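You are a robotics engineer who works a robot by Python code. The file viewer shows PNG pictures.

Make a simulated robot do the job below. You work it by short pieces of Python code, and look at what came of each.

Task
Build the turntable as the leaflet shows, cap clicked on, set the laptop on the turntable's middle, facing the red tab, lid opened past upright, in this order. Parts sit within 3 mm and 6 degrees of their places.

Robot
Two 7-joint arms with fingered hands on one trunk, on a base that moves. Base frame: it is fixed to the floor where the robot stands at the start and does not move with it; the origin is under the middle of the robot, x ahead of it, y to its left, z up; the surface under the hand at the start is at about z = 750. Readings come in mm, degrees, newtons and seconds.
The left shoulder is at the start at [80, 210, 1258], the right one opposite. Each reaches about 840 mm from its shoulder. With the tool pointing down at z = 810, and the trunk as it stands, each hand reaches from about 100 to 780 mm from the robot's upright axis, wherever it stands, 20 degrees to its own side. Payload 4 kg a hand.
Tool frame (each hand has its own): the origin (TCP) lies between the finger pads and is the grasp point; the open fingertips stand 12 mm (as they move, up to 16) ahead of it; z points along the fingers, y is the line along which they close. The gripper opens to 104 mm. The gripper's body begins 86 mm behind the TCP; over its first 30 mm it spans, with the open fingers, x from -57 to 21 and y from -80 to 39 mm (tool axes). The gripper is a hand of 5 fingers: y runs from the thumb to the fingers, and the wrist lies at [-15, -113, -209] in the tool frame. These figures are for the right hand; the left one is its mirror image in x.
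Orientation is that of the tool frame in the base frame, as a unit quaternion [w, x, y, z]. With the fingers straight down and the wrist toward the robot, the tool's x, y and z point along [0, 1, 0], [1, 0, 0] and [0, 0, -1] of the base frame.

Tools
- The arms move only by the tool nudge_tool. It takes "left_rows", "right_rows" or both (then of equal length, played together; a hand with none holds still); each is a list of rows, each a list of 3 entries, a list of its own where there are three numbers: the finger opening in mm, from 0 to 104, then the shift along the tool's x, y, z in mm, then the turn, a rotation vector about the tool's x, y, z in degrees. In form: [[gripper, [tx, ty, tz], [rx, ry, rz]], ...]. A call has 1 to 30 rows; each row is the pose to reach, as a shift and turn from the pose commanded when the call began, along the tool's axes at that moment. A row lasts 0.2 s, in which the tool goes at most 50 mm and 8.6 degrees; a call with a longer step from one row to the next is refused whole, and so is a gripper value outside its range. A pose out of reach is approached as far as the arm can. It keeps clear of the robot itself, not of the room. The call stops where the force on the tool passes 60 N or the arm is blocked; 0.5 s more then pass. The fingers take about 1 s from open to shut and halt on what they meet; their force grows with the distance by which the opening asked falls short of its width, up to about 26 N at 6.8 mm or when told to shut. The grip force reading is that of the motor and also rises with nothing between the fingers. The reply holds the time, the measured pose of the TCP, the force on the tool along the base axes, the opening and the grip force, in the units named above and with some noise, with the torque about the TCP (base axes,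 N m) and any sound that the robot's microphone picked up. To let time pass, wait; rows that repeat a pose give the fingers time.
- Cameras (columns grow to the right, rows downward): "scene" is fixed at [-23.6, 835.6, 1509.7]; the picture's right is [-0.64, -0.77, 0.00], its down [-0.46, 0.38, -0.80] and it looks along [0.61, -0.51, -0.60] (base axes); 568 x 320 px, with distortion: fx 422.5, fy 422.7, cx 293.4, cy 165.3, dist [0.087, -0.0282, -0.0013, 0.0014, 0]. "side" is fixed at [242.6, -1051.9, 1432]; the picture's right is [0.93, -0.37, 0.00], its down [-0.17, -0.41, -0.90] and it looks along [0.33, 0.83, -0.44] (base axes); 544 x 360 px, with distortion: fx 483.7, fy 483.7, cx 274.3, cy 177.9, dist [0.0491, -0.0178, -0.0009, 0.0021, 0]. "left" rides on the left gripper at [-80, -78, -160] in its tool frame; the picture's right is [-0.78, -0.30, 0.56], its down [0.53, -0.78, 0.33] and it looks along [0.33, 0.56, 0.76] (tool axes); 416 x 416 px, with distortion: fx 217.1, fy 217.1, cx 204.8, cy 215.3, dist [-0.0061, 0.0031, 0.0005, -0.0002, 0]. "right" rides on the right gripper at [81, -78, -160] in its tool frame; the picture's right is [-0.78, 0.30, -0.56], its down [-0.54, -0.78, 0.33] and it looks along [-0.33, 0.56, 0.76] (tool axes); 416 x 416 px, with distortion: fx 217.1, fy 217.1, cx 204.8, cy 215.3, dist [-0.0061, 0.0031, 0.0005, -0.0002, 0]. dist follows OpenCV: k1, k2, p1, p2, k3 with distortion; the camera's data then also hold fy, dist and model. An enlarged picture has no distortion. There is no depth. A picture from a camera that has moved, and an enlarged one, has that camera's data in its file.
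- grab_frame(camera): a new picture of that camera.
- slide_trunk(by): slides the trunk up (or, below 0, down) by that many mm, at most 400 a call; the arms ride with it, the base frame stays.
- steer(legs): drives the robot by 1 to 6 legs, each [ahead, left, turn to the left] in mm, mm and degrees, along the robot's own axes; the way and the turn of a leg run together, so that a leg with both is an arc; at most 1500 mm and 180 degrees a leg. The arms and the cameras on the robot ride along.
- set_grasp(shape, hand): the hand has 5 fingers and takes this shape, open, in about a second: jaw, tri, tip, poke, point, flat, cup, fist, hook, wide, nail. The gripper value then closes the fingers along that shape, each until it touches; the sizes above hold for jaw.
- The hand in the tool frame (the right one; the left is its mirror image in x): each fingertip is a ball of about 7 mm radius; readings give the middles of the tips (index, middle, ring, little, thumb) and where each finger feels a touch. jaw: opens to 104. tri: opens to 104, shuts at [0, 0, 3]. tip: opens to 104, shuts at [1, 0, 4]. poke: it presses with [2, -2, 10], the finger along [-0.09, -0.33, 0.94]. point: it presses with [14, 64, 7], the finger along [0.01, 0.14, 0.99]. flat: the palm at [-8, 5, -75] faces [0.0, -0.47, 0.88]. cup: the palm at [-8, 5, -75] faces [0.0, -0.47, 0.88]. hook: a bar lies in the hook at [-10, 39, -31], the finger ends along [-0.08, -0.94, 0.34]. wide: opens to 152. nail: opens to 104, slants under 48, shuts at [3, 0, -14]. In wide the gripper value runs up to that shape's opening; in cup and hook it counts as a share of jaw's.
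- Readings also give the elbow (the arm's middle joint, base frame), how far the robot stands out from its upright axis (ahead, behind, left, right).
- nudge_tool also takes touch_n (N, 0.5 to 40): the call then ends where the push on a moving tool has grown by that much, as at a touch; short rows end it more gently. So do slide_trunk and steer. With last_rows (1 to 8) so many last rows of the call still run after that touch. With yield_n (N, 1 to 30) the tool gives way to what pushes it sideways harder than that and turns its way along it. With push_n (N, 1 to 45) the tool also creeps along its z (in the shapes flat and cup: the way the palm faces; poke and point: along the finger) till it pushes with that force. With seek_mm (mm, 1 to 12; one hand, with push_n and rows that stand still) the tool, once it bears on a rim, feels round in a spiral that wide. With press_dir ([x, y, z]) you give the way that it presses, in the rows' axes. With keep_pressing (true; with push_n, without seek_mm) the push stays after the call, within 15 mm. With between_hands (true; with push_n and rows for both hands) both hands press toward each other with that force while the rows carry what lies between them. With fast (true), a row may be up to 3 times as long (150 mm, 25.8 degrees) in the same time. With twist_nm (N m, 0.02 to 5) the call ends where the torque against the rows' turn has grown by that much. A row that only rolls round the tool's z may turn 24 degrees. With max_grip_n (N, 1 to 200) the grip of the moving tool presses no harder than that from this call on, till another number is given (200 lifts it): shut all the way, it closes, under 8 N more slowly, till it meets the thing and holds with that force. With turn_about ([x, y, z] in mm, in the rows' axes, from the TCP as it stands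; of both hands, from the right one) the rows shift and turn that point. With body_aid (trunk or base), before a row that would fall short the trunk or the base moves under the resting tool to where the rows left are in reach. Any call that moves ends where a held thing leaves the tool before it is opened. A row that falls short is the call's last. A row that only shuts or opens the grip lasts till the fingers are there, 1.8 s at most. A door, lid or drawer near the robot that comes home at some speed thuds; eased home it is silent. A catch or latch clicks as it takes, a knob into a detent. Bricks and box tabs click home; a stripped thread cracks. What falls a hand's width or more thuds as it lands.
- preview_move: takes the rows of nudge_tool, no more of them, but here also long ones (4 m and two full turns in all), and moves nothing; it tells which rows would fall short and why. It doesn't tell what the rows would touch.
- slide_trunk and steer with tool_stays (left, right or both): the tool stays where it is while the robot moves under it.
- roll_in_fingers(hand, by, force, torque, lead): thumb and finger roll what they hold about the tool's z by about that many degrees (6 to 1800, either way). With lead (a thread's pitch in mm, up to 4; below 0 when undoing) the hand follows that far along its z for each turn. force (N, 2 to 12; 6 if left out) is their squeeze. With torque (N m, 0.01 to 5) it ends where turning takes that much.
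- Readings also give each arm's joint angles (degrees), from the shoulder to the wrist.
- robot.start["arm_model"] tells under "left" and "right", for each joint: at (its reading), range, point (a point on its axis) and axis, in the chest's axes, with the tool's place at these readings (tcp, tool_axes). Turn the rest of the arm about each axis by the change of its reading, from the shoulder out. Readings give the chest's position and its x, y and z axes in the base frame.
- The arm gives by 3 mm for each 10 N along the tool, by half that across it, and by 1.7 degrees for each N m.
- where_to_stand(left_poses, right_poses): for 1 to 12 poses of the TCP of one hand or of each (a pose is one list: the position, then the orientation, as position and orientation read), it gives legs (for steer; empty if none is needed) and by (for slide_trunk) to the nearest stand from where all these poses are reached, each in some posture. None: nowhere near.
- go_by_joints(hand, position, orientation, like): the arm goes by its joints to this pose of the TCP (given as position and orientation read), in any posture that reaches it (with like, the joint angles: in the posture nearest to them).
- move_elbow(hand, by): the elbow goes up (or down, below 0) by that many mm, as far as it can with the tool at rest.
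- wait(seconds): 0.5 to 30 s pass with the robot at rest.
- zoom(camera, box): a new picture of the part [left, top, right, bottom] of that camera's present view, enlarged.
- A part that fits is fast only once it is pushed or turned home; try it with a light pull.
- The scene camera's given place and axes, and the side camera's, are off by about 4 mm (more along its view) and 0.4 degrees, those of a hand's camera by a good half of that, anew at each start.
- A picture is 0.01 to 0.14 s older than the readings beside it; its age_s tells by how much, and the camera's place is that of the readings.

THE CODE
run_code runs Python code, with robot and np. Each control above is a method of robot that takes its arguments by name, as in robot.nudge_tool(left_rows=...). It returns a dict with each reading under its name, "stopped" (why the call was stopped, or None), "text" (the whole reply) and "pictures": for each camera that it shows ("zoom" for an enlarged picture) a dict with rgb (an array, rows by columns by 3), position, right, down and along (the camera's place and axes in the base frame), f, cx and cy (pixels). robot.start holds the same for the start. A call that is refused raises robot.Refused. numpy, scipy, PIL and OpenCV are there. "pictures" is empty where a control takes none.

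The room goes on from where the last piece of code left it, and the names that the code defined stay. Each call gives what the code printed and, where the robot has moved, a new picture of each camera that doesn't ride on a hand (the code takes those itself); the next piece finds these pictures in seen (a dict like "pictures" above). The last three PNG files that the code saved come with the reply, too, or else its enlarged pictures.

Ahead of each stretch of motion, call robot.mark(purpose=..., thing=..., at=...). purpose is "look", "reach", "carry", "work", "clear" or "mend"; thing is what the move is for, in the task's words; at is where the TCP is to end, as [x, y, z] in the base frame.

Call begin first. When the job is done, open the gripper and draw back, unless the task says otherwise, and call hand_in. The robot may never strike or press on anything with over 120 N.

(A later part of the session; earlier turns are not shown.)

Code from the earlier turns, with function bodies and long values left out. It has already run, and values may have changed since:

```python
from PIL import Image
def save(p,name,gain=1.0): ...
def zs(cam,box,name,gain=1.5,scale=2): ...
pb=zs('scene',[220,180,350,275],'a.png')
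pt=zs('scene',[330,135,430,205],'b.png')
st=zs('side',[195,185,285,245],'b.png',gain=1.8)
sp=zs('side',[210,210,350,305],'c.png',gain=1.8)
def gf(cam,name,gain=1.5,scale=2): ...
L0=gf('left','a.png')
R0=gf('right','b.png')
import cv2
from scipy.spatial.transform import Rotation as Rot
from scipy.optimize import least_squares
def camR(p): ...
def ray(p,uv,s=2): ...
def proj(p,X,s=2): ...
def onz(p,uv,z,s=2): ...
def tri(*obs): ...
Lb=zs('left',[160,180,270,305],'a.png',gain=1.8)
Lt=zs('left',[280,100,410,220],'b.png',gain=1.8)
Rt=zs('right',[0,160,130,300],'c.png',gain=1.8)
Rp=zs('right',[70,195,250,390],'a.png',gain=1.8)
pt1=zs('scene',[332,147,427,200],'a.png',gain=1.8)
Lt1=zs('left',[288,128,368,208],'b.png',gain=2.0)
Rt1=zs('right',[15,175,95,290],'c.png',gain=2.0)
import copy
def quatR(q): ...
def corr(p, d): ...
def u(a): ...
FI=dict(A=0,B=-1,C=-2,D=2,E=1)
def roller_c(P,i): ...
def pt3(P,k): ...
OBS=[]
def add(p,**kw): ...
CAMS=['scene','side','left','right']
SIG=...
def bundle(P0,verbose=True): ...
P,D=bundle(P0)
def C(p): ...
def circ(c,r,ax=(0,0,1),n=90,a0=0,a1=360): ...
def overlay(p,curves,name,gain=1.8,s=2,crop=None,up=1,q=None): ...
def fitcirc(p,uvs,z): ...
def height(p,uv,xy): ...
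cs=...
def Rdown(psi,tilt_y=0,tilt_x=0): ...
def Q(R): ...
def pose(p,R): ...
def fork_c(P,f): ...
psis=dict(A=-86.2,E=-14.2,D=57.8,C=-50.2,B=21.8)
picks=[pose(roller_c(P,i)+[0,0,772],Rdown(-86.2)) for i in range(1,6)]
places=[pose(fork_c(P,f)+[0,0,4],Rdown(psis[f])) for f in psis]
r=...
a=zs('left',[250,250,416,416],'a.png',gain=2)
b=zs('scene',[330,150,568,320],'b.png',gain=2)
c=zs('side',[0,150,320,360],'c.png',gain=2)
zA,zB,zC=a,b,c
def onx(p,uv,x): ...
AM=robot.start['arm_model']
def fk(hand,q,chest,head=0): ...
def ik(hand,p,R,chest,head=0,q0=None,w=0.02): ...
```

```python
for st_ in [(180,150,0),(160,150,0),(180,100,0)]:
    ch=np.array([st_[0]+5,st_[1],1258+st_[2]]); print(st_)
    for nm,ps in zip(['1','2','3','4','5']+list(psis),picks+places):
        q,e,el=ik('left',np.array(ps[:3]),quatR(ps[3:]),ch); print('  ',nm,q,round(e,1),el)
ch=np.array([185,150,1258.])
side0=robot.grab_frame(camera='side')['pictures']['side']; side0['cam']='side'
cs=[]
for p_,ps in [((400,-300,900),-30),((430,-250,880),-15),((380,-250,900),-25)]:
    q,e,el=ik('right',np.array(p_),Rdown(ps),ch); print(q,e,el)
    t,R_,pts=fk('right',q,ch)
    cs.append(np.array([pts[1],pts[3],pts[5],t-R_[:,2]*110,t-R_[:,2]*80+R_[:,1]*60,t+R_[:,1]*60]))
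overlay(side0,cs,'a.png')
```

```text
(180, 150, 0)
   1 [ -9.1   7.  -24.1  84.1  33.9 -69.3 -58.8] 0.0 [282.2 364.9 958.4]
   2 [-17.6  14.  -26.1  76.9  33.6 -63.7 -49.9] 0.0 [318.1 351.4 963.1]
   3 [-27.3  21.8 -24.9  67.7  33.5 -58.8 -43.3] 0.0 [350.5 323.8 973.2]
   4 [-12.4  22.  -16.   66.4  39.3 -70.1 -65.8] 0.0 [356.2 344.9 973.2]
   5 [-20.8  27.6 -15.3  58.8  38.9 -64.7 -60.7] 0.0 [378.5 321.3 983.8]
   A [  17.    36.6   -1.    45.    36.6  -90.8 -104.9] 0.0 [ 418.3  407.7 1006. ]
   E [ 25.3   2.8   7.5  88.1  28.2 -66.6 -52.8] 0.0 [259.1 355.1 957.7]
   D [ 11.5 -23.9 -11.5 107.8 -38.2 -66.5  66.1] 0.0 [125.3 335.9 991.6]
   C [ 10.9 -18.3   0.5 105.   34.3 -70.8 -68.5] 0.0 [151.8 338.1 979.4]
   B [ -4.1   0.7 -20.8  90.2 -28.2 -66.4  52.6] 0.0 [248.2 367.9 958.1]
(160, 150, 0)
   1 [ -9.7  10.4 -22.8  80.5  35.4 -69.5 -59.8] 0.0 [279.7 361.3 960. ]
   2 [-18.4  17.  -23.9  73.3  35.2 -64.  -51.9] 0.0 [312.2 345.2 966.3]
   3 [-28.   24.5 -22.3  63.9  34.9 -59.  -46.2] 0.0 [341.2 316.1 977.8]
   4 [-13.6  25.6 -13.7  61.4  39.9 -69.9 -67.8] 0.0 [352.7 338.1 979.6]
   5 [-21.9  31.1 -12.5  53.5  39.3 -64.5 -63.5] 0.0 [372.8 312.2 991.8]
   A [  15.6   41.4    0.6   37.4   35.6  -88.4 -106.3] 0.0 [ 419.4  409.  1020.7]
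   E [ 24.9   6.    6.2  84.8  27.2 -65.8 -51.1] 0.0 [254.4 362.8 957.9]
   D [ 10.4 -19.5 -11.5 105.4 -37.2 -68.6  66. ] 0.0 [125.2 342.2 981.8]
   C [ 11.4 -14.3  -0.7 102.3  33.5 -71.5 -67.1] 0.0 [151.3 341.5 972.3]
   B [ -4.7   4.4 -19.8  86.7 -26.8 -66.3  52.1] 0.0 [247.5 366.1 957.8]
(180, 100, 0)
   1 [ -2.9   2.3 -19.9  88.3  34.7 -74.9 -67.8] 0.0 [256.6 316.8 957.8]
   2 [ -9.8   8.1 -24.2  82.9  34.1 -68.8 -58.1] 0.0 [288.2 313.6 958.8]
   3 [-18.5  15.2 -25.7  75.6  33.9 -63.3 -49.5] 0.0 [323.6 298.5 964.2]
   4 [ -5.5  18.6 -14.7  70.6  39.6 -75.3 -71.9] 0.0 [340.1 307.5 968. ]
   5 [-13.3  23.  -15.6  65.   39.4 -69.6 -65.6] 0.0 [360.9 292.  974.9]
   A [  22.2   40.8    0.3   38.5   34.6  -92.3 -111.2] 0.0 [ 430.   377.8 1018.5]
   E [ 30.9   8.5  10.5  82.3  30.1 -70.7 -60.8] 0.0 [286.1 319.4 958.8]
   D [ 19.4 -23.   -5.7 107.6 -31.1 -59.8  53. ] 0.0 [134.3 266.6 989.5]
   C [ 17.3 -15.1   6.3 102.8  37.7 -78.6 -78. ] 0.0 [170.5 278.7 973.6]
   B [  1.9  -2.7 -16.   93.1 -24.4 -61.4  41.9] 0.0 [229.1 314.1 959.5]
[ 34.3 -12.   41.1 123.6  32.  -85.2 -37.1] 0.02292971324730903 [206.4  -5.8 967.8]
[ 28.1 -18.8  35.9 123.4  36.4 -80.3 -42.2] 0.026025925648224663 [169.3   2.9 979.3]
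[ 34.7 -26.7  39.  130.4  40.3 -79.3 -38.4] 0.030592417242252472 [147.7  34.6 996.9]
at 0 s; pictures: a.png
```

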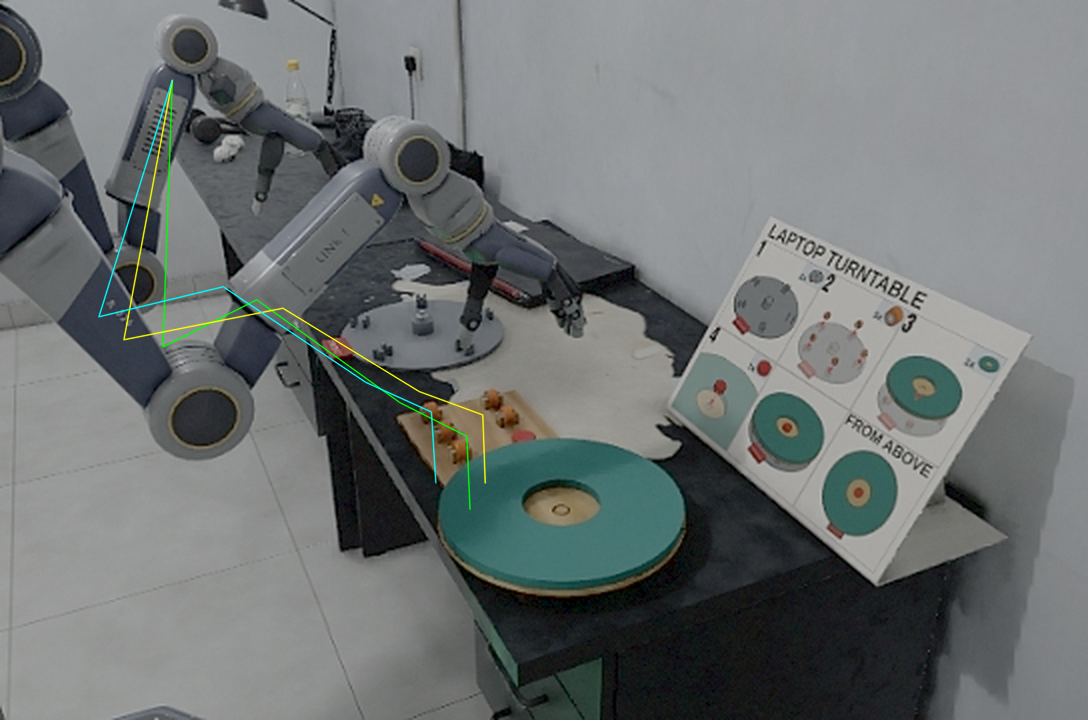

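```python
from scipy.spatial.transform import Slerp
from scipy.ndimage import uniform_filter1d
ST=dict(robot.start)
def upd(r):
    global ST
    if 'left_position' in r: ST=r
    return r
def cur(h): return np.array(ST[h+'_position'],float),quatR(ST[h+'_orientation'])
GRIP={'left':104.,'right':104.}
def psi_of(R): return np.degrees(np.arctan2(R[1,1],R[0,1]))
def dense(h,wps,start=None,g0=None,sm=1.5,K=10):
    p,R=start or cur(h); g=GRIP[h] if g0 is None else g0
    ps=[p];Rs=[R];gs=[g]
    for w in wps:
        p1=np.array(w.get('p',p),float); R1=w.get('R',R); g1=w.get('g',g)
        rv=Rot.from_matrix(R1@R.T).as_rotvec()
        T=max(np.linalg.norm(p1-p)/w.get('v',45),np.degrees(np.linalg.norm(rv))/w.get('w',8),w.get('n',0),0.1)
        n=int(np.ceil(T*K))
        for i in range(1,n+1):
            t=i/n; ps.append(p+(p1-p)*t); Rs.append(Rot.from_rotvec(rv*t).as_matrix()@R); gs.append(g+(g1-g)*t)
        p,R,g=p1,R1,g1
    m=int(sm*K/2)
    def smo(A):
        A=np.array(A); 
        if m==0: return A
        A=np.concatenate([np.repeat(A[:1],m,0),A,np.repeat(A[-1:],m,0)])
        return uniform_filter1d(A,2*m+1,axis=0,mode='nearest')
    return smo(ps),smo(Rs),smo(gs)
def mkrows(h,d,n=None,start=None,K=10):
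    ps,Rs,gs=d; p0,R0_=start or cur(h)
    n=n or int(np.ceil((len(ps)-1)/K))
    rows=[]
    for t in np.linspace(0,len(ps)-1,n+1)[1:]:
        i=min(int(t),len(ps)-2); f=t-i
        p=ps[i]*(1-f)+ps[i+1]*f; M=Rs[i]*(1-f)+Rs[i+1]*f; U,_,Vt=np.linalg.svd(M); R=U@Vt
        rows.append([round(float(gs[i]*(1-f)+gs[i+1]*f),2),[round(float(x),3) for x in R0_.T@(p-p0)],[round(float(x),3) for x in np.degrees(Rot.from_matrix(R0_.T@R).as_rotvec())]])
    return rows
def brief(r,hs=('left','right')):
    print('t',r.get('time'),'stopped:',r.get('stopped'))
    for h in hs:
        R=quatR(r[h+'_orientation'])
        print(' ',h,r[h+'_position'],'psi %.1f'%psi_of(R),'z',np.round(R[:,2],3).tolist(),'F',r[h+'_wrist_force'],'T',r[h+'_wrist_torque'],'w',r[h+'_gripper_width'],'gf',r[h+'_grasp_force'])
    std=('time','trunk travel','robot x','stands out','chest')
    for l in r['text'].split('\n'):
        k=l.split(':')[0]
        if k.startswith(std): continue
        if k.startswith(('left_','right_')) and k.split('_',1)[1] in('position','orientation','wrist_force','wrist_torque','gripper_width','grasp_force','shape','fingertips','joint angles','elbow'): continue
        print('  |',l)
def go(left=None,right=None,preview=False,hold=0,sm=1.5,quiet=False,**kw):
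    ds={h:dense(h,w,sm=sm) for h,w in(('left',left),('right',right)) if w}
    n=max(int(np.ceil((len(d[0])-1)/10)) for d in ds.values())
    args={}
    for h,d in ds.items():
        rows=mkrows(h,d,n); rows+= [rows[-1]]*hold; args[h+'_rows']=rows
    if preview:
        print(n,'rows'); r=robot.preview_move(**args); print(r['text']); return r
    r=upd(robot.nudge_tool(**args,**kw))
    for h in ds: GRIP[h]=args[h+'_rows'][-1][0]
    if not quiet: brief(r,list(ds))
    return r
r=go(right=[dict(p=(200,-490,870),R=Rdown(-45))],preview=True)
```

```text
13 rows
every row is in reach
right fingertips at the last pose, as now bent (base frame): [[246.0, -527.0, 867.0], [234.0, -540.0, 865.0], [222.0, -552.0, 869.0], [210.0, -562.0, 888.0], [158.0, -449.0, 867.0]]
at 0 s; pictures: scene, side
```

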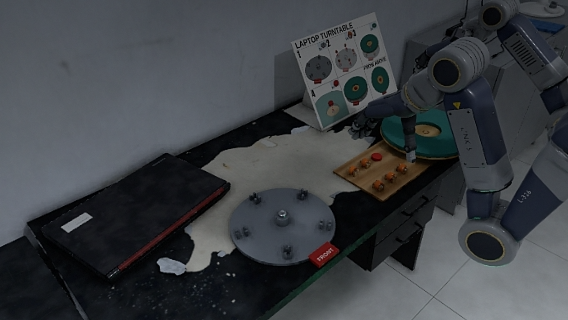

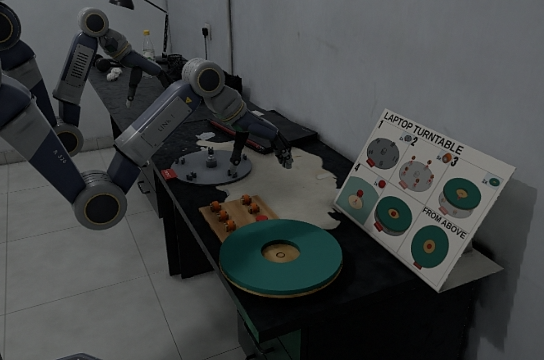

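```python
def state(): return copy.deepcopy({k:v for k,v in ST.items() if k not in('pictures','text','arm_model')})
for p in (L0,Lb,Lt,Lt1): p['tool']=cur('left'); p['st']=state()
for p in (R0,Rt,Rp,Rt1): p['tool']=cur('right'); p['st']=state()
robot.mark(purpose='clear',thing='right hand, out of the way of the rollers',at=[200,-490,870])
r=go(right=[dict(p=(200,-490,870),R=Rdown(-45))])
robot.mark(purpose='reach',thing='rollers',at=[597,394,1035])
r=upd(robot.steer(legs=[[190,150,0]])); print(r['text'])
```

```text
t 3.1 stopped: None
  right [200.0, -491.3, 868.8] psi -45.1 z [0.0, 0.0, -1.0] F [0.4, -0.6, -0.7] T [0.02, 0.0, 0.0] w 103.7 gf 0.0
  | right joints allow a turn about the tool's z of: [110.0, -50.0]
time: 5.3
left_position: [600.0, 393.3, 1034.8]
left_orientation: [-0.001, 0.707, 0.708, 0.0]
left_wrist_force: [-0.5, 0.5, -0.4]
left_wrist_torque: [-0.01, -0.03, 0.01]
left_gripper_width: 103.9
left_grasp_force: 0.1
left_shape: jaw
left_fingertips: [[-5.4, 58.1, 3.0], [11.1, 59.7, 3.9], [27.5, 60.1, -0.5], [43.1, 57.1, -18.5], [0.2, -58.6, 2.0]]
left_joint angles: [14.8, 21.7, -2.2, 129.7, 9.1, -114.7, -5.9]
left_elbow: [360.4, 385.9, 971.9]
right_position: [392.7, -340.7, 869.2]
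right_orientation: [0.0, 0.924, 0.382, -0.002]
right_wrist_force: [0.2, -0.6, 0.4]
right_wrist_torque: [-0.01, 0.02, 0.01]
right_gripper_width: 103.7
right_grasp_force: 0.1
right_shape: jaw
right_fingertips: [[6.4, 57.8, 3.1], [-11.7, 59.2, 3.8], [-27.4, 59.0, -0.2], [-42.5, 57.2, -18.5], [-0.3, -59.2, 2.4]]
right_joint angles: [33.5, -12.2, 42.5, 117.1, 25.4, -74.8, -27.2]
right_elbow: [211.1, -8.2, 967.3]
trunk travel left (down, up): [-633.0, 207.0]
robot x, y, heading: [189.0, 148.5, 0.3]
stands out: [485.0, 270.0, 306.0, 572.0]
chest position: [194.7, 150.8, 1258.3]
chest axes: [[1.0, -0.0001, -0.0022], [0.0001, 1.0, -0.0004], [0.0022, 0.0004, 1.0]]
at 5 s; pictures: scene, side
```

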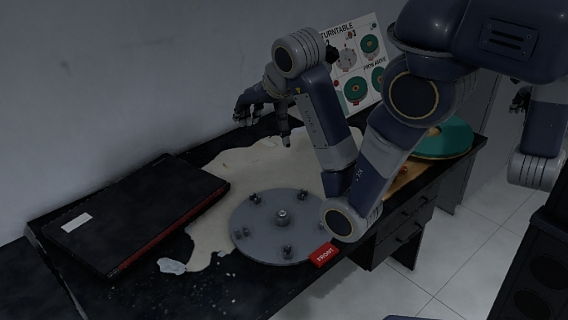

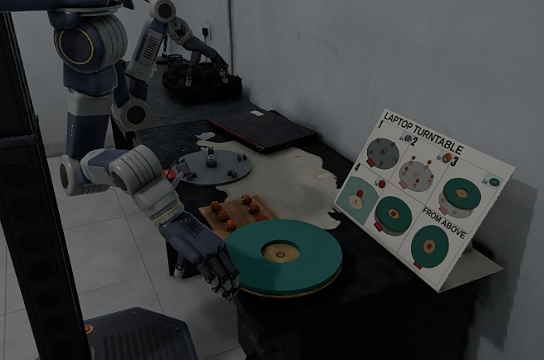

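```python
_zs,_gf=zs,gf
def zs(cam,box,name='z.png',gain=1.8,scale=2):
    z=robot.zoom(camera=cam,box=[int(round(t)) for t in box]); p=z['pictures']['zoom']; p['cam']=cam
    if cam in('left','right'): p['tool']=cur(cam); p['st']=state()
    if name: show(p,name,gain,scale)
    return p
def show(p,name,gain=1.8,scale=2):
    a=np.clip(255*(p['rgb']/255.)**(1/gain),0,255).astype(np.uint8); im=Image.fromarray(a)
    im.resize((im.width*scale,im.height*scale),Image.LANCZOS).save(name)
def gf(cam,name='z.png',gain=1.8,scale=2):
    p=robot.grab_frame(camera=cam)['pictures'][cam]; p['cam']=cam
    if cam in('left','right'): p['tool']=cur(cam); p['st']=state()
    if name: show(p,name,gain,scale)
    return p
def zat(cam,X,half,name='z.png',gain=1.8):
    f=gf(cam,None); uv=proj(C(f),X,1)[0]; H,W=f['rgb'].shape[:2]; hh=half*H/W
    x0=np.clip(uv[0]-half,0,W-2*half); y0=np.clip(uv[1]-hh,0,H-2*hh)
    return zs(cam,[x0,y0,x0+2*half,y0+2*hh],name,gain)
L1=gf('left','a.png')
sl2=zs('side',[200,95,325,165],'b.png',gain=2.4)
L1b=zat('left',[590,370,770],75,'c.png')
```

```text
at 5 s; pictures: a.png, b.png, c.png
```

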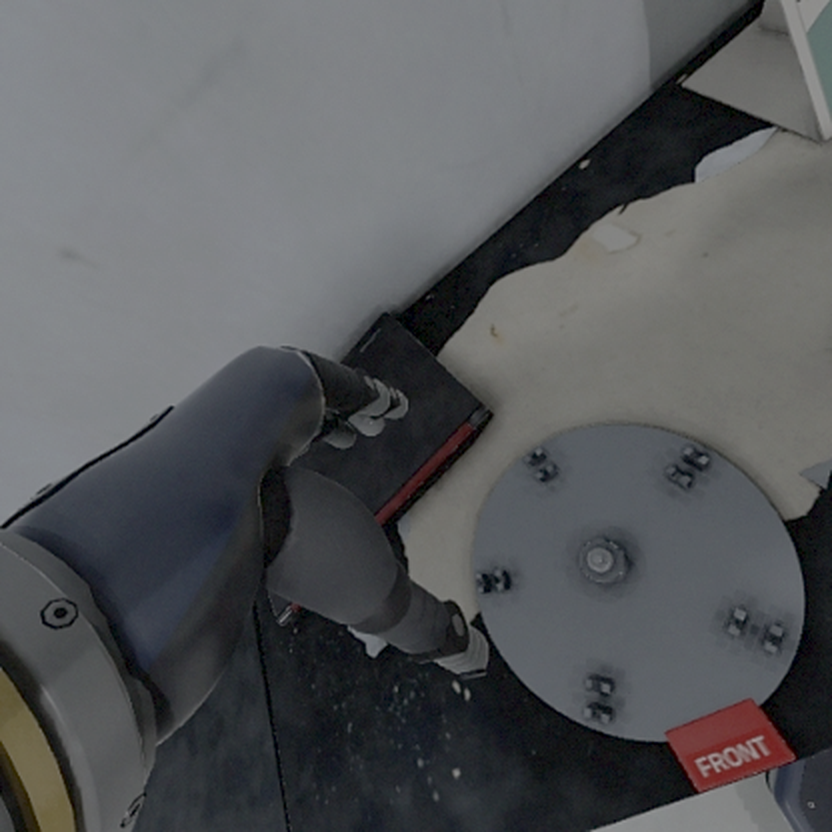

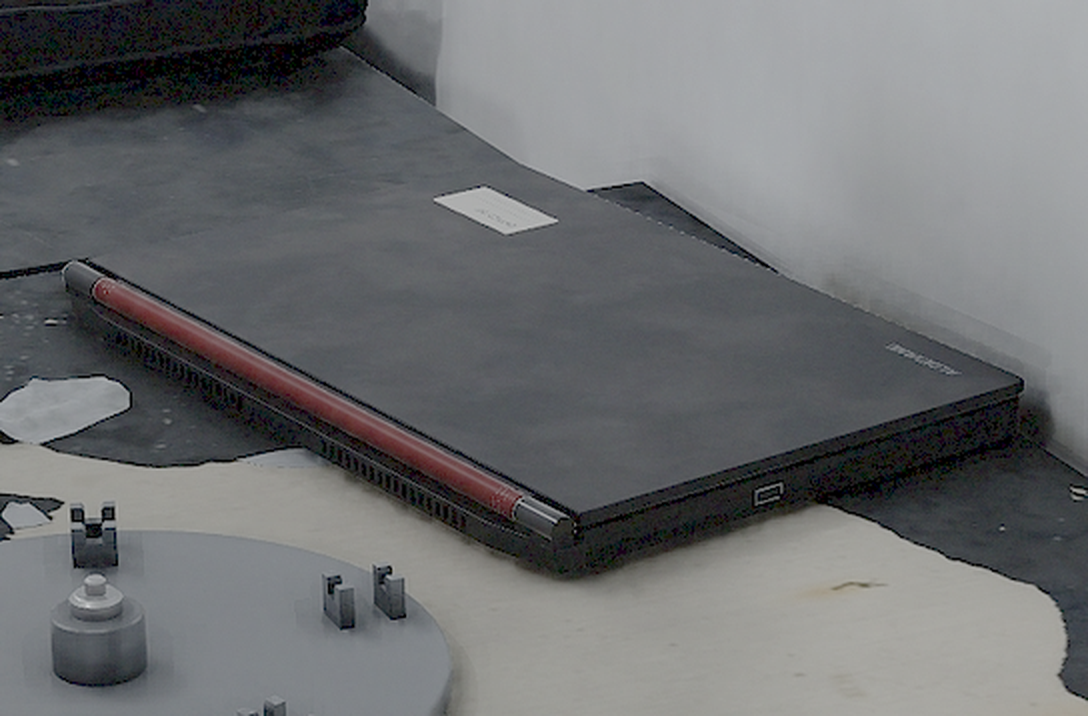

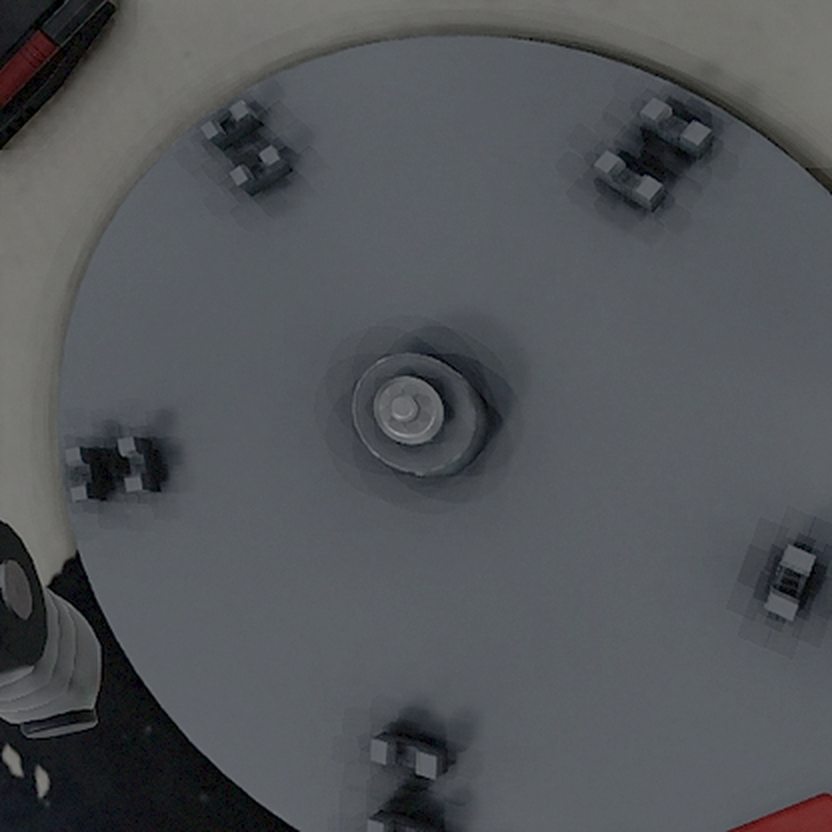

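```python
add(L1b,pin=(402,408),FAop_=(211,130),FAom_=(239,109),FAip_=(239,175),FAim_=(269,155),FBop_=(655,111),FBom_=(696,133),FBip_=(609,164),FBim_=(649,188),FEom_=(74,455),FEop_=(79,493),FEim_=(127,445),FEip_=(134,484),FDim_=(381,750),FDip_=(427,763),FCip_=(799,560),FCim_=(782,605))
def vkey(p): return (p['cam'],p['st']['time']) if p['cam'] in('left','right') else None
def bundle(P0,verbose=True,thr=4,vs=(0.25,0.06)):
    keys=list(P0); n=len(keys); V=sorted({vkey(p) for p,_,_ in OBS if vkey(p)})
    groups={}
    for i,(p,k,uv) in enumerate(OBS): groups.setdefault(id(p),[p,[],[]]); groups[id(p)][1].append(k); groups[id(p)][2].append(uv)
    VS=np.array([vs[0]]*3+[vs[1]]*3)
    def un(x): return dict(zip(keys,x[:n])),{c:x[n+6*i:n+6*i+6] for i,c in enumerate(CAMS)},{v:x[n+24+6*i:n+30+6*i] for i,v in enumerate(V)}
    def res(x):
        P,D,W=un(x); r=[]; pts={}
        for p,ks,uvs in groups.values():
            for k in ks:
                if k not in pts: pts[k]=pt3(P,k)
            q=corr(p,D[p['cam']]+W.get(vkey(p),0))
            r.append(((proj(q,[pts[k] for k in ks])-np.array(uvs))/2.0).ravel())
        for c in CAMS: r.append(D[c]/SIG[c])
        for v in V: r.append(W[v]/VS)
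        return np.concatenate(r)
    s=least_squares(res,np.r_[[P0[k] for k in keys],np.concatenate([D[c] for c in CAMS]),np.zeros(6*len(V))],loss='soft_l1',f_scale=1.5,max_nfev=30)
    P,D_,W=un(s.x); cov=np.linalg.pinv(s.jac.T@s.jac); sd=np.sqrt(np.diag(cov))
    if verbose:
        print(' '.join('%s=%.2f(%.1f)'%(k,P[k],sd[i]) for i,k in enumerate(keys)))
        for c in CAMS: print(c,np.round(D_[c],2).tolist())
        for v in V: print(v,np.round(W[v],2).tolist())
        r=res(s.x)[:2*len(OBS)].reshape(-1,2)*2
        print('rms',np.sqrt((r**2).mean()))
        lab=[(p['cam'],k) for p,ks,_ in groups.values() for k in ks]
        for l,e in zip(lab,r):
            if np.abs(e).max()>thr: print(l,e)
    return P,D_
P,D=bundle(P)
robot.mark(purpose='reach',thing='roller 1',at=[float(t) for t in roller_c(P,1)+[0,0,772]])
r=upd(robot.set_grasp(shape='tip',hand='left')); print(r['left_fingertips'],r['left_gripper_width'])
r=go(left=[dict(p=roller_c(P,1)+[0,0,825],R=Rdown(-86.2),g=42)]); print(r['left_fingertips'])
L2=gf('left','a.png')
L2b=zat('left',roller_c(P,1)+[0,0,790],55,'b.png')
s_=zat('side',roller_c(P,1)+[0,0,800],50,'c.png')
```

```text
bx=590.72(1.7) by=369.13(1.7) ang=3.72(0.1) rin=97.58(0.3) rout=118.66(0.3) ht=6.62(0.1) zf=774.24(1.8) zpin=793.14(1.9) tx=525.26(1.6) ty=85.98(1.5) tang=3.74(0.2) dy=54.98(0.2) dx=90.24(0.3) hx=11.06(0.1) zh=772.78(1.8) capx=621.93(1.7) capy=-18.08(1.6) capz=765.91(1.9) pegx=594.72(1.7) pegy=-212.70(1.8) pegz=783.23(1.9) c1x=483.65(1.6) c1y=113.00(1.6) c2x=662.01(1.7) c2y=124.70(1.7) ztray=755.55(1.8) t1x=470.27(1.7) t1y=328.54(1.7) t2x=465.77(1.7) t2y=394.09(1.7) ztab=757.03(1.9) r4=0.10(0.3)
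scene [-3.34, -1.22, 3.34, -0.01, -0.29, -0.08]
side [-1.91, -0.64, -0.76, -0.07, 0.08, 0.07]
left [1.22, -0.14, -1.08, -0.28, 0.04, -0.28]
right [-0.48, -0.25, 0.01, -0.17, 0.03, 0.16]
('left', 0.0) [0.06, -0.07, -0.05, 0.01, 0.02, -0.03]
('left', 5.3) [-0.04, 0.07, 0.04, -0.03, -0.02, 0.01]
('right', 0.0) [-0.01, -0.0, 0.0, -0.01, 0.0, 0.01]
rms 1.2294499050287582
('right', 'R3b') [ 1.3 -4.3]
[[-0.5, 58.6, 2.4], [7.9, -2.7, -43.9], [25.5, -6.4, -51.6], [36.9, -8.9, -55.5], [0.2, -58.6, 2.0]] 97.7
t 9.8 stopped: None
  left [523.6, 85.0, 824.3] psi -86.0 z [-0.004, -0.002, -1.0] F [0.0, -0.5, -0.1] T [0.0, 0.03, -0.01] w 38.3 gf 0.0
  | left joints allow a turn about the tool's z of: [160.0, -140.0]
[[-0.2, 21.9, 3.2], [8.7, -4.0, -49.6], [24.5, -6.8, -56.3], [36.9, -7.4, -63.2], [0.2, -26.5, 2.4]]
at 10 s; pictures: scene, side, a.png, b.png, c.png
```

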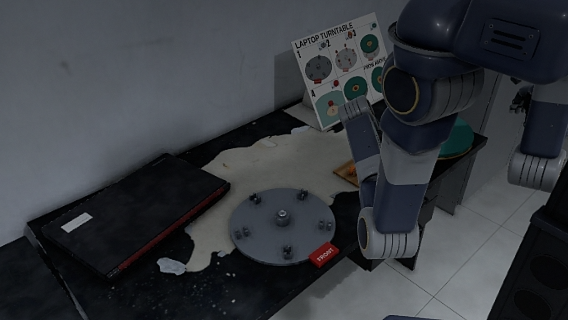

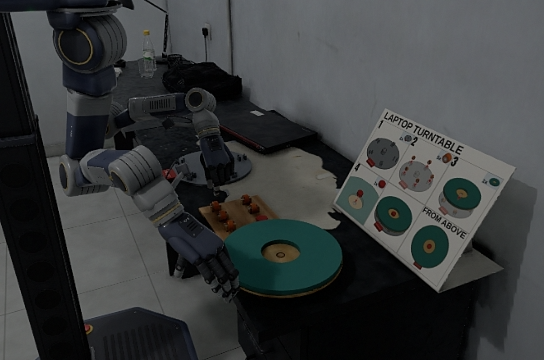

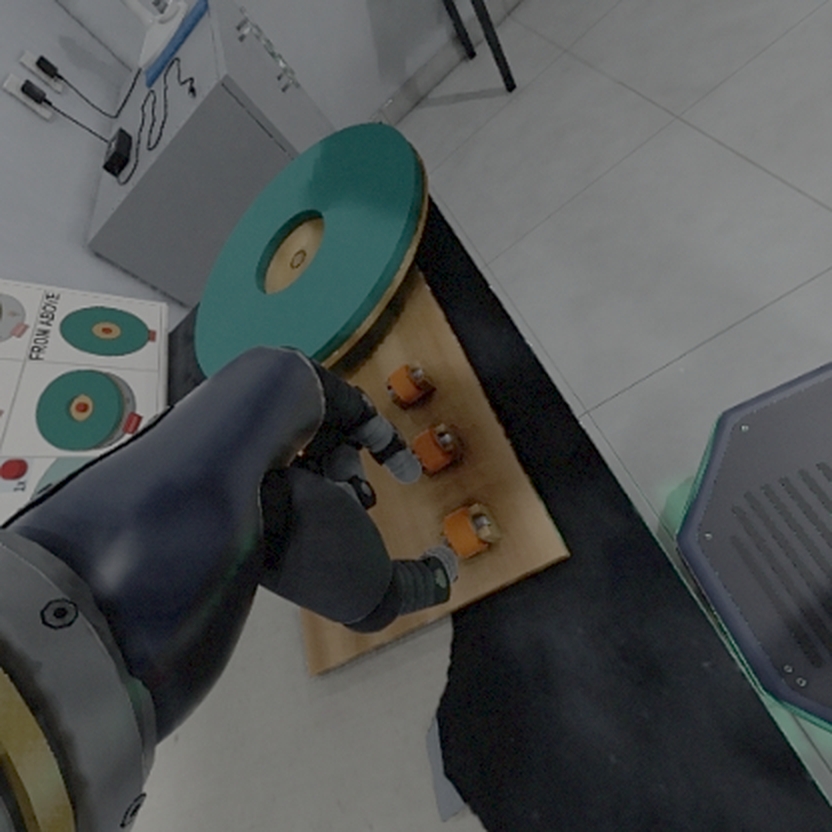

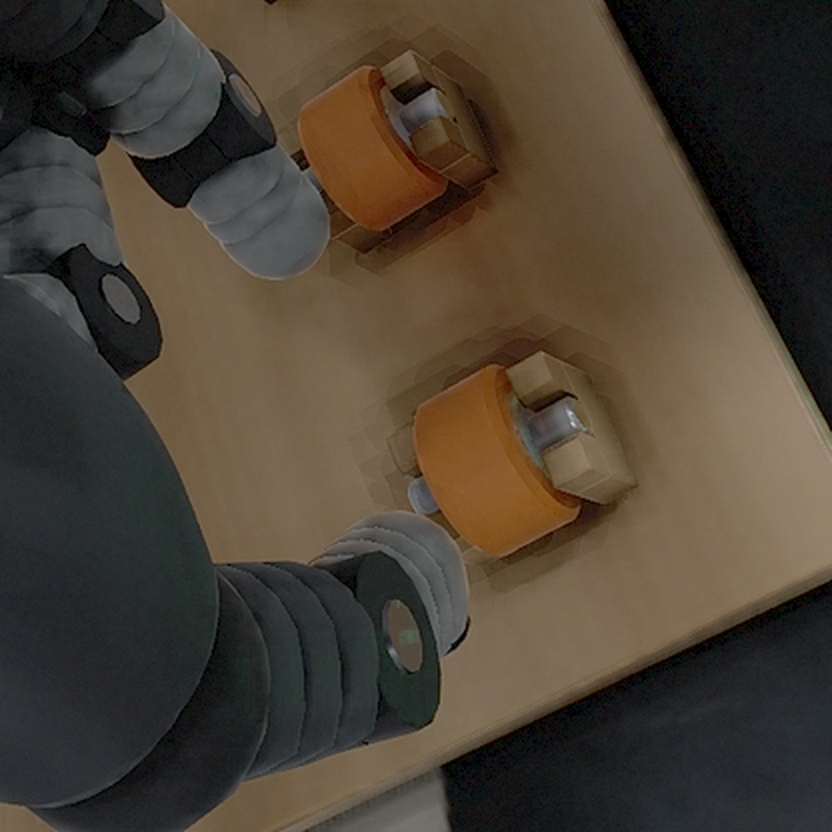

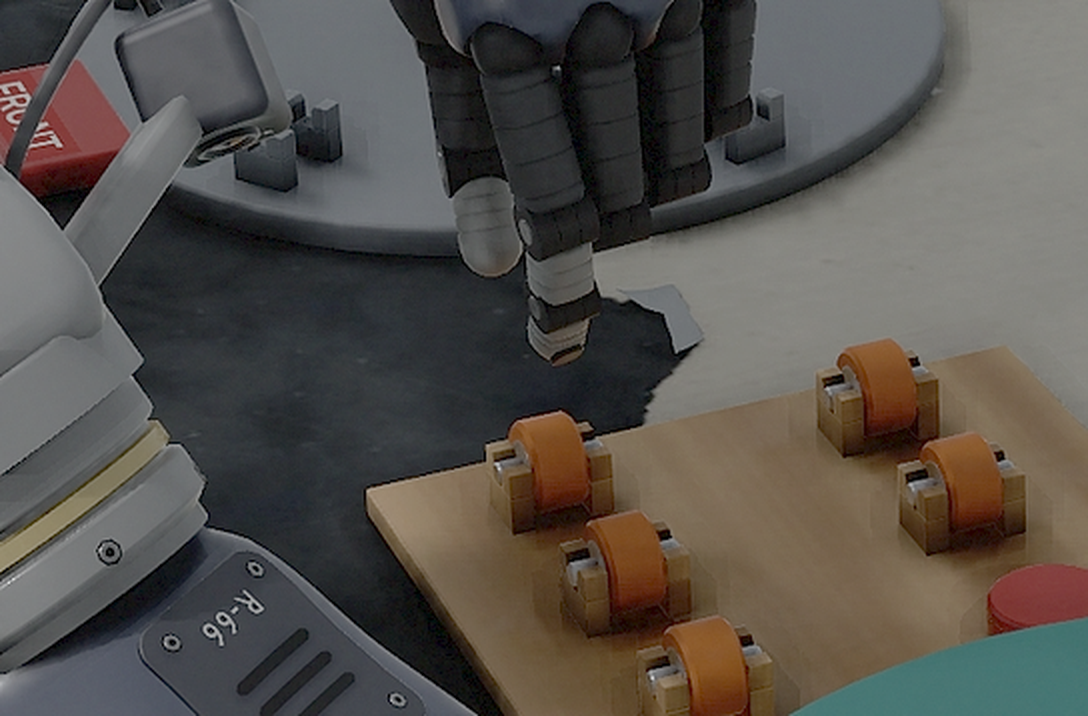

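```python
def tips(h='left',r=None):
    r=r or ST; p=np.array(r[h+'_position']); R=quatR(r[h+'_orientation']); return p+np.array(r[h+'_fingertips'])@R.T
def sph(p,c,r): return circ(c,r,np.array(c)-C(p)['position'])
L2c=zat('left',pt3(P,'peg'),35,None); L2d=zat('left',pt3(P,'c1'),35,None); L2e=zat('left',pt3(P,'c2'),35,None); L2f=zat('left',roller_c(P,3)+[0,0,770],35,None)
ims=[]
for p,k in((L2c,['peg']),(L2d,['c1']),(L2e,['c2']),(L2f,['R3a','R3b','R2a','R2b'])):
    overlay(p,[pt3(P,x)[None] for x in k],'t.png'); ims.append(np.array(Image.open('t.png'))); print(k,proj(C(p),[pt3(P,x) for x in k]))
Image.fromarray(np.vstack([np.hstack([ims[0][216:616,216:616],ims[1][216:616,216:616]]),np.hstack([ims[2][216:616,216:616],ims[3][216:616,216:616]])])).save('a.png')
T=tips()
overlay(L2b,[sph(L2b,T[0],7),sph(L2b,T[4],7)]+[pt3(P,x)[None] for x in('R1a','R1b','R2a','R2b')],'b.png')
overlay(s_,[sph(s_,T[0],7),sph(s_,T[4],7)],'c.png')
print(proj(C(L2b),[pt3(P,x) for x in('R1a','R1b','R2a','R2b')]))
```

```text
['peg'] [[421.9 422.4]]
['c1'] [[421.3 414.8]]
['c2'] [[411.5 415.4]]
['R3a', 'R3b', 'R2a', 'R2b'] [[494.7 391.1]
 [459.8 308.3]
 [661.  785.3]
 [617.5 682.1]]
[[555.2 447.6]
 [519.7 363.4]
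 [420.9 129.3]
 [393.2  63.6]]
at 10 s; pictures: a.png, b.png, c.png
```

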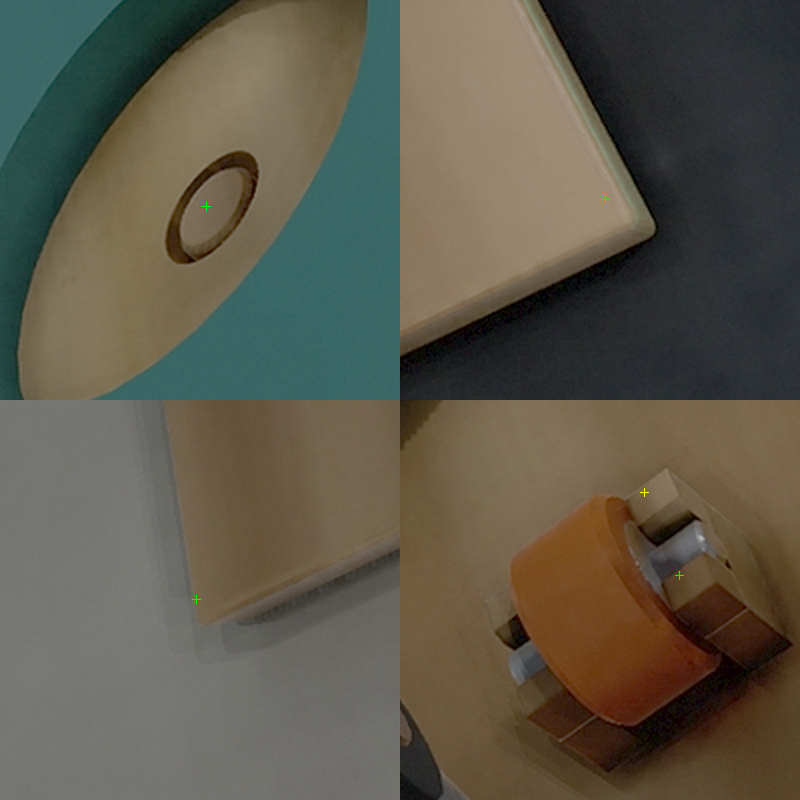

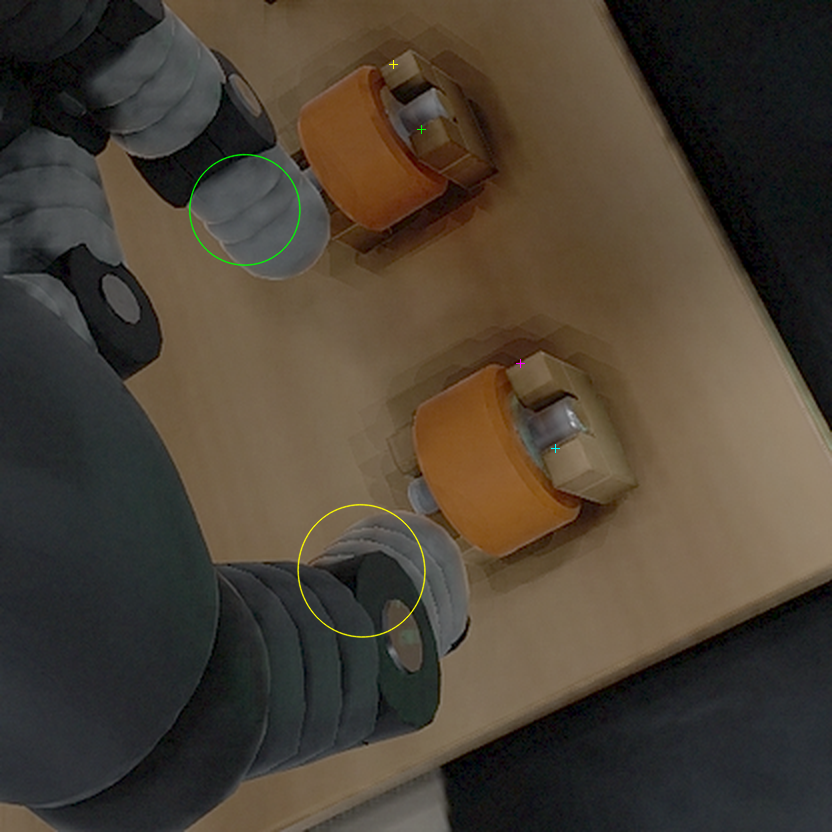

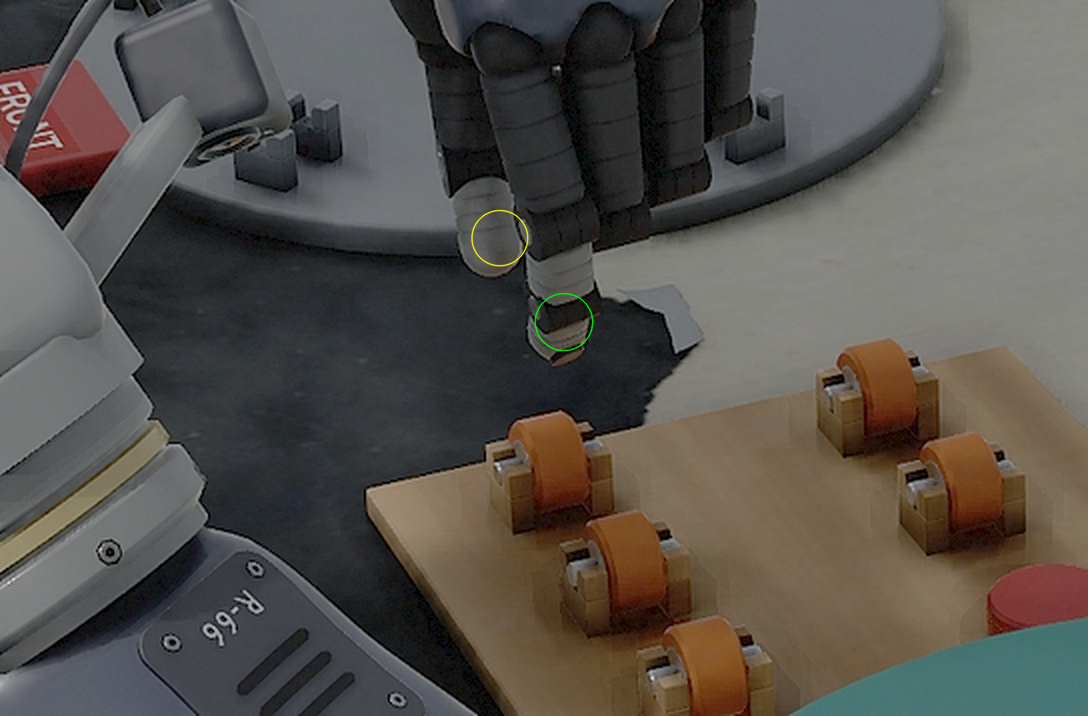

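```python
add(L2b,R1a=(568,461),R1b=(530,372),R2a=(433,143),R2b=(400,70))
add(L2c,peg=(428,424)); add(L2e,c2=(419,438)); add(L2f,R3a=(506,413),R3b=(470,312))
P1,D1=bundle(P)
P,D=P1,D1
print(tri((C(L2b),(278,227)),(C(s_),(556,336))),T[0]); print(tri((C(L2b),(402,580)),(C(s_),(489,246))),T[4])
overlay(L2b,[sph(L2b,T[0],7),sph(L2b,T[4],7)]+[pt3(P,x)[None] for x in('R1a','R1b','R2a','R2b')],'b.png')
overlay(s_,[sph(s_,T[0],7),sph(s_,T[4],7)],'c.png')
```

```text
bx=591.30(0.8) by=370.69(0.7) ang=3.72(0.1) rin=97.59(0.2) rout=118.66(0.3) ht=6.69(0.1) zf=774.02(1.7) zpin=792.94(1.8) tx=525.75(0.6) ty=87.57(0.7) tang=3.78(0.1) dy=54.96(0.2) dx=90.26(0.3) hx=11.05(0.1) zh=772.59(1.7) capx=622.48(0.9) capy=-16.45(0.9) capz=765.69(1.7) pegx=595.02(1.0) pegy=-211.16(1.3) pegz=783.06(1.7) c1x=484.20(0.7) c1y=114.59(0.8) c2x=662.64(0.9) c2y=126.42(0.7) ztray=755.40(1.7) t1x=470.85(0.7) t1y=330.10(0.7) t2x=466.35(0.8) t2y=395.65(0.8) ztab=756.81(1.8) r4=0.14(0.3)
scene [-4.76, -0.89, 2.9, -0.02, -0.3, -0.08]
side [-2.33, -1.23, 0.77, -0.07, 0.09, 0.07]
left [-0.01, 0.02, 0.07, -0.32, 0.04, -0.27]
right [-1.31, -0.97, -0.01, -0.13, -0.01, 0.22]
('left', 0.0) [0.05, -0.06, -0.07, 0.02, 0.02, -0.03]
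('left', 5.3) [-0.04, 0.07, 0.02, -0.04, -0.02, 0.01]
('left', 9.8) [-0.01, -0.01, 0.05, -0.0, 0.0, -0.0]
('right', 0.0) [-0.02, -0.02, -0.0, -0.01, -0.0, 0.02]
rms 1.487070990719578
('right', 'R3b') [ 1.7 -4.6]
('left', 'R2a') [-2.8 -4.4]
('left', 'R3a') [  0.4 -11.2]
('left', 'R3b') [0.6 5.5]
(array([523.8,  65.2, 817.3]), array([0.4, 0.4])) [524.9  63.1 821.1]
(array([519.7, 113.1, 819.8]), array([0.1, 0.1])) [521.9 111.4 821.8]
at 10 s; pictures: b.png, c.png
```

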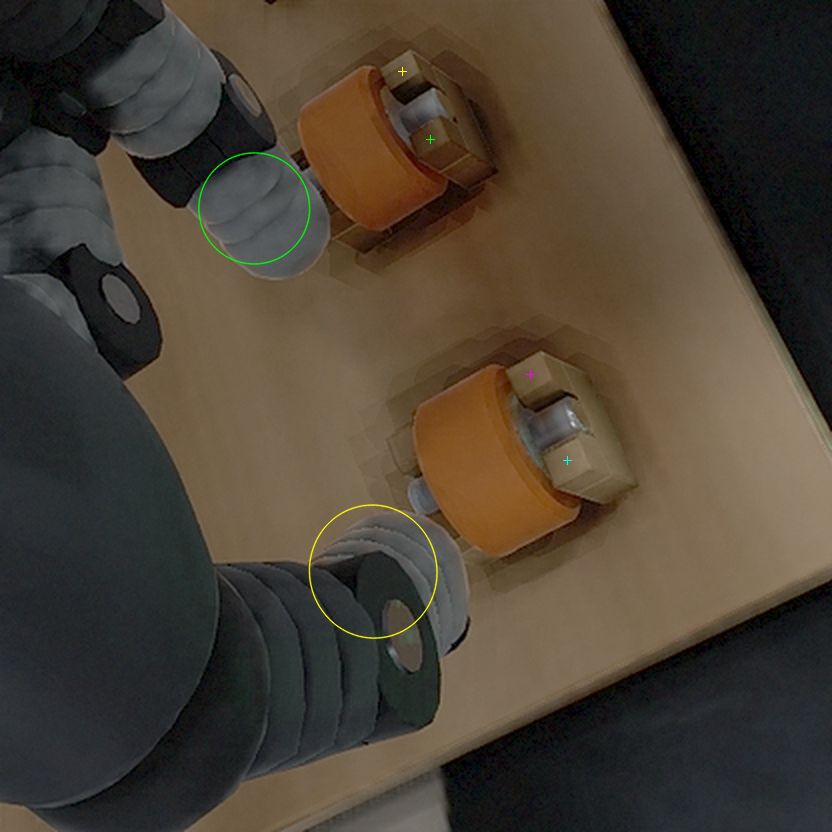

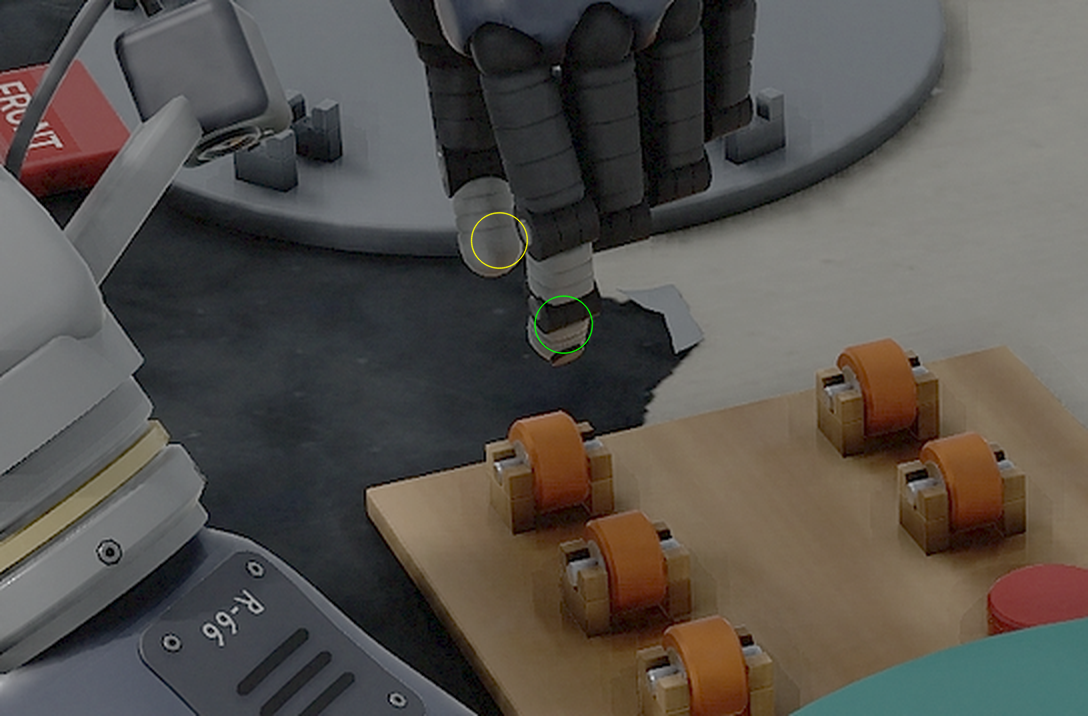

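```python
OFF=np.array([1.3,-1.9,2.7])
tgt=roller_c(P,1)+[0,0,P['zh']-4]+OFF+[0,0,2.8]; print(tgt)
robot.mark(purpose='reach',thing='roller 1',at=[float(t) for t in tgt])
r=go(left=[dict(p=tgt,R=Rdown(-86.2),v=18)]); print(r['left_fingertips'])
L3=zat('left',roller_c(P,1)+[0,0,770],45,'a.png')
s_=zat('side',roller_c(P,1)+[0,0,780],45,'b.png')
```

```text
[527.1  85.7 774.1]
t 11.8 stopped: None
  left [525.8, 86.5, 775.2] psi -86.4 z [0.002, -0.002, -1.0] F [-0.3, 0.0, 0.3] T [0.01, -0.02, -0.01] w 40.4 gf 0.0
  | left joints allow a turn about the tool's z of: [150.0, -220.0]
[[0.0, 28.0, 3.8], [9.1, -3.9, -46.4], [24.8, -7.5, -54.8], [37.5, -8.7, -61.9], [0.3, -29.1, 3.3]]
at 12 s; pictures: scene, side, a.png, b.png
```

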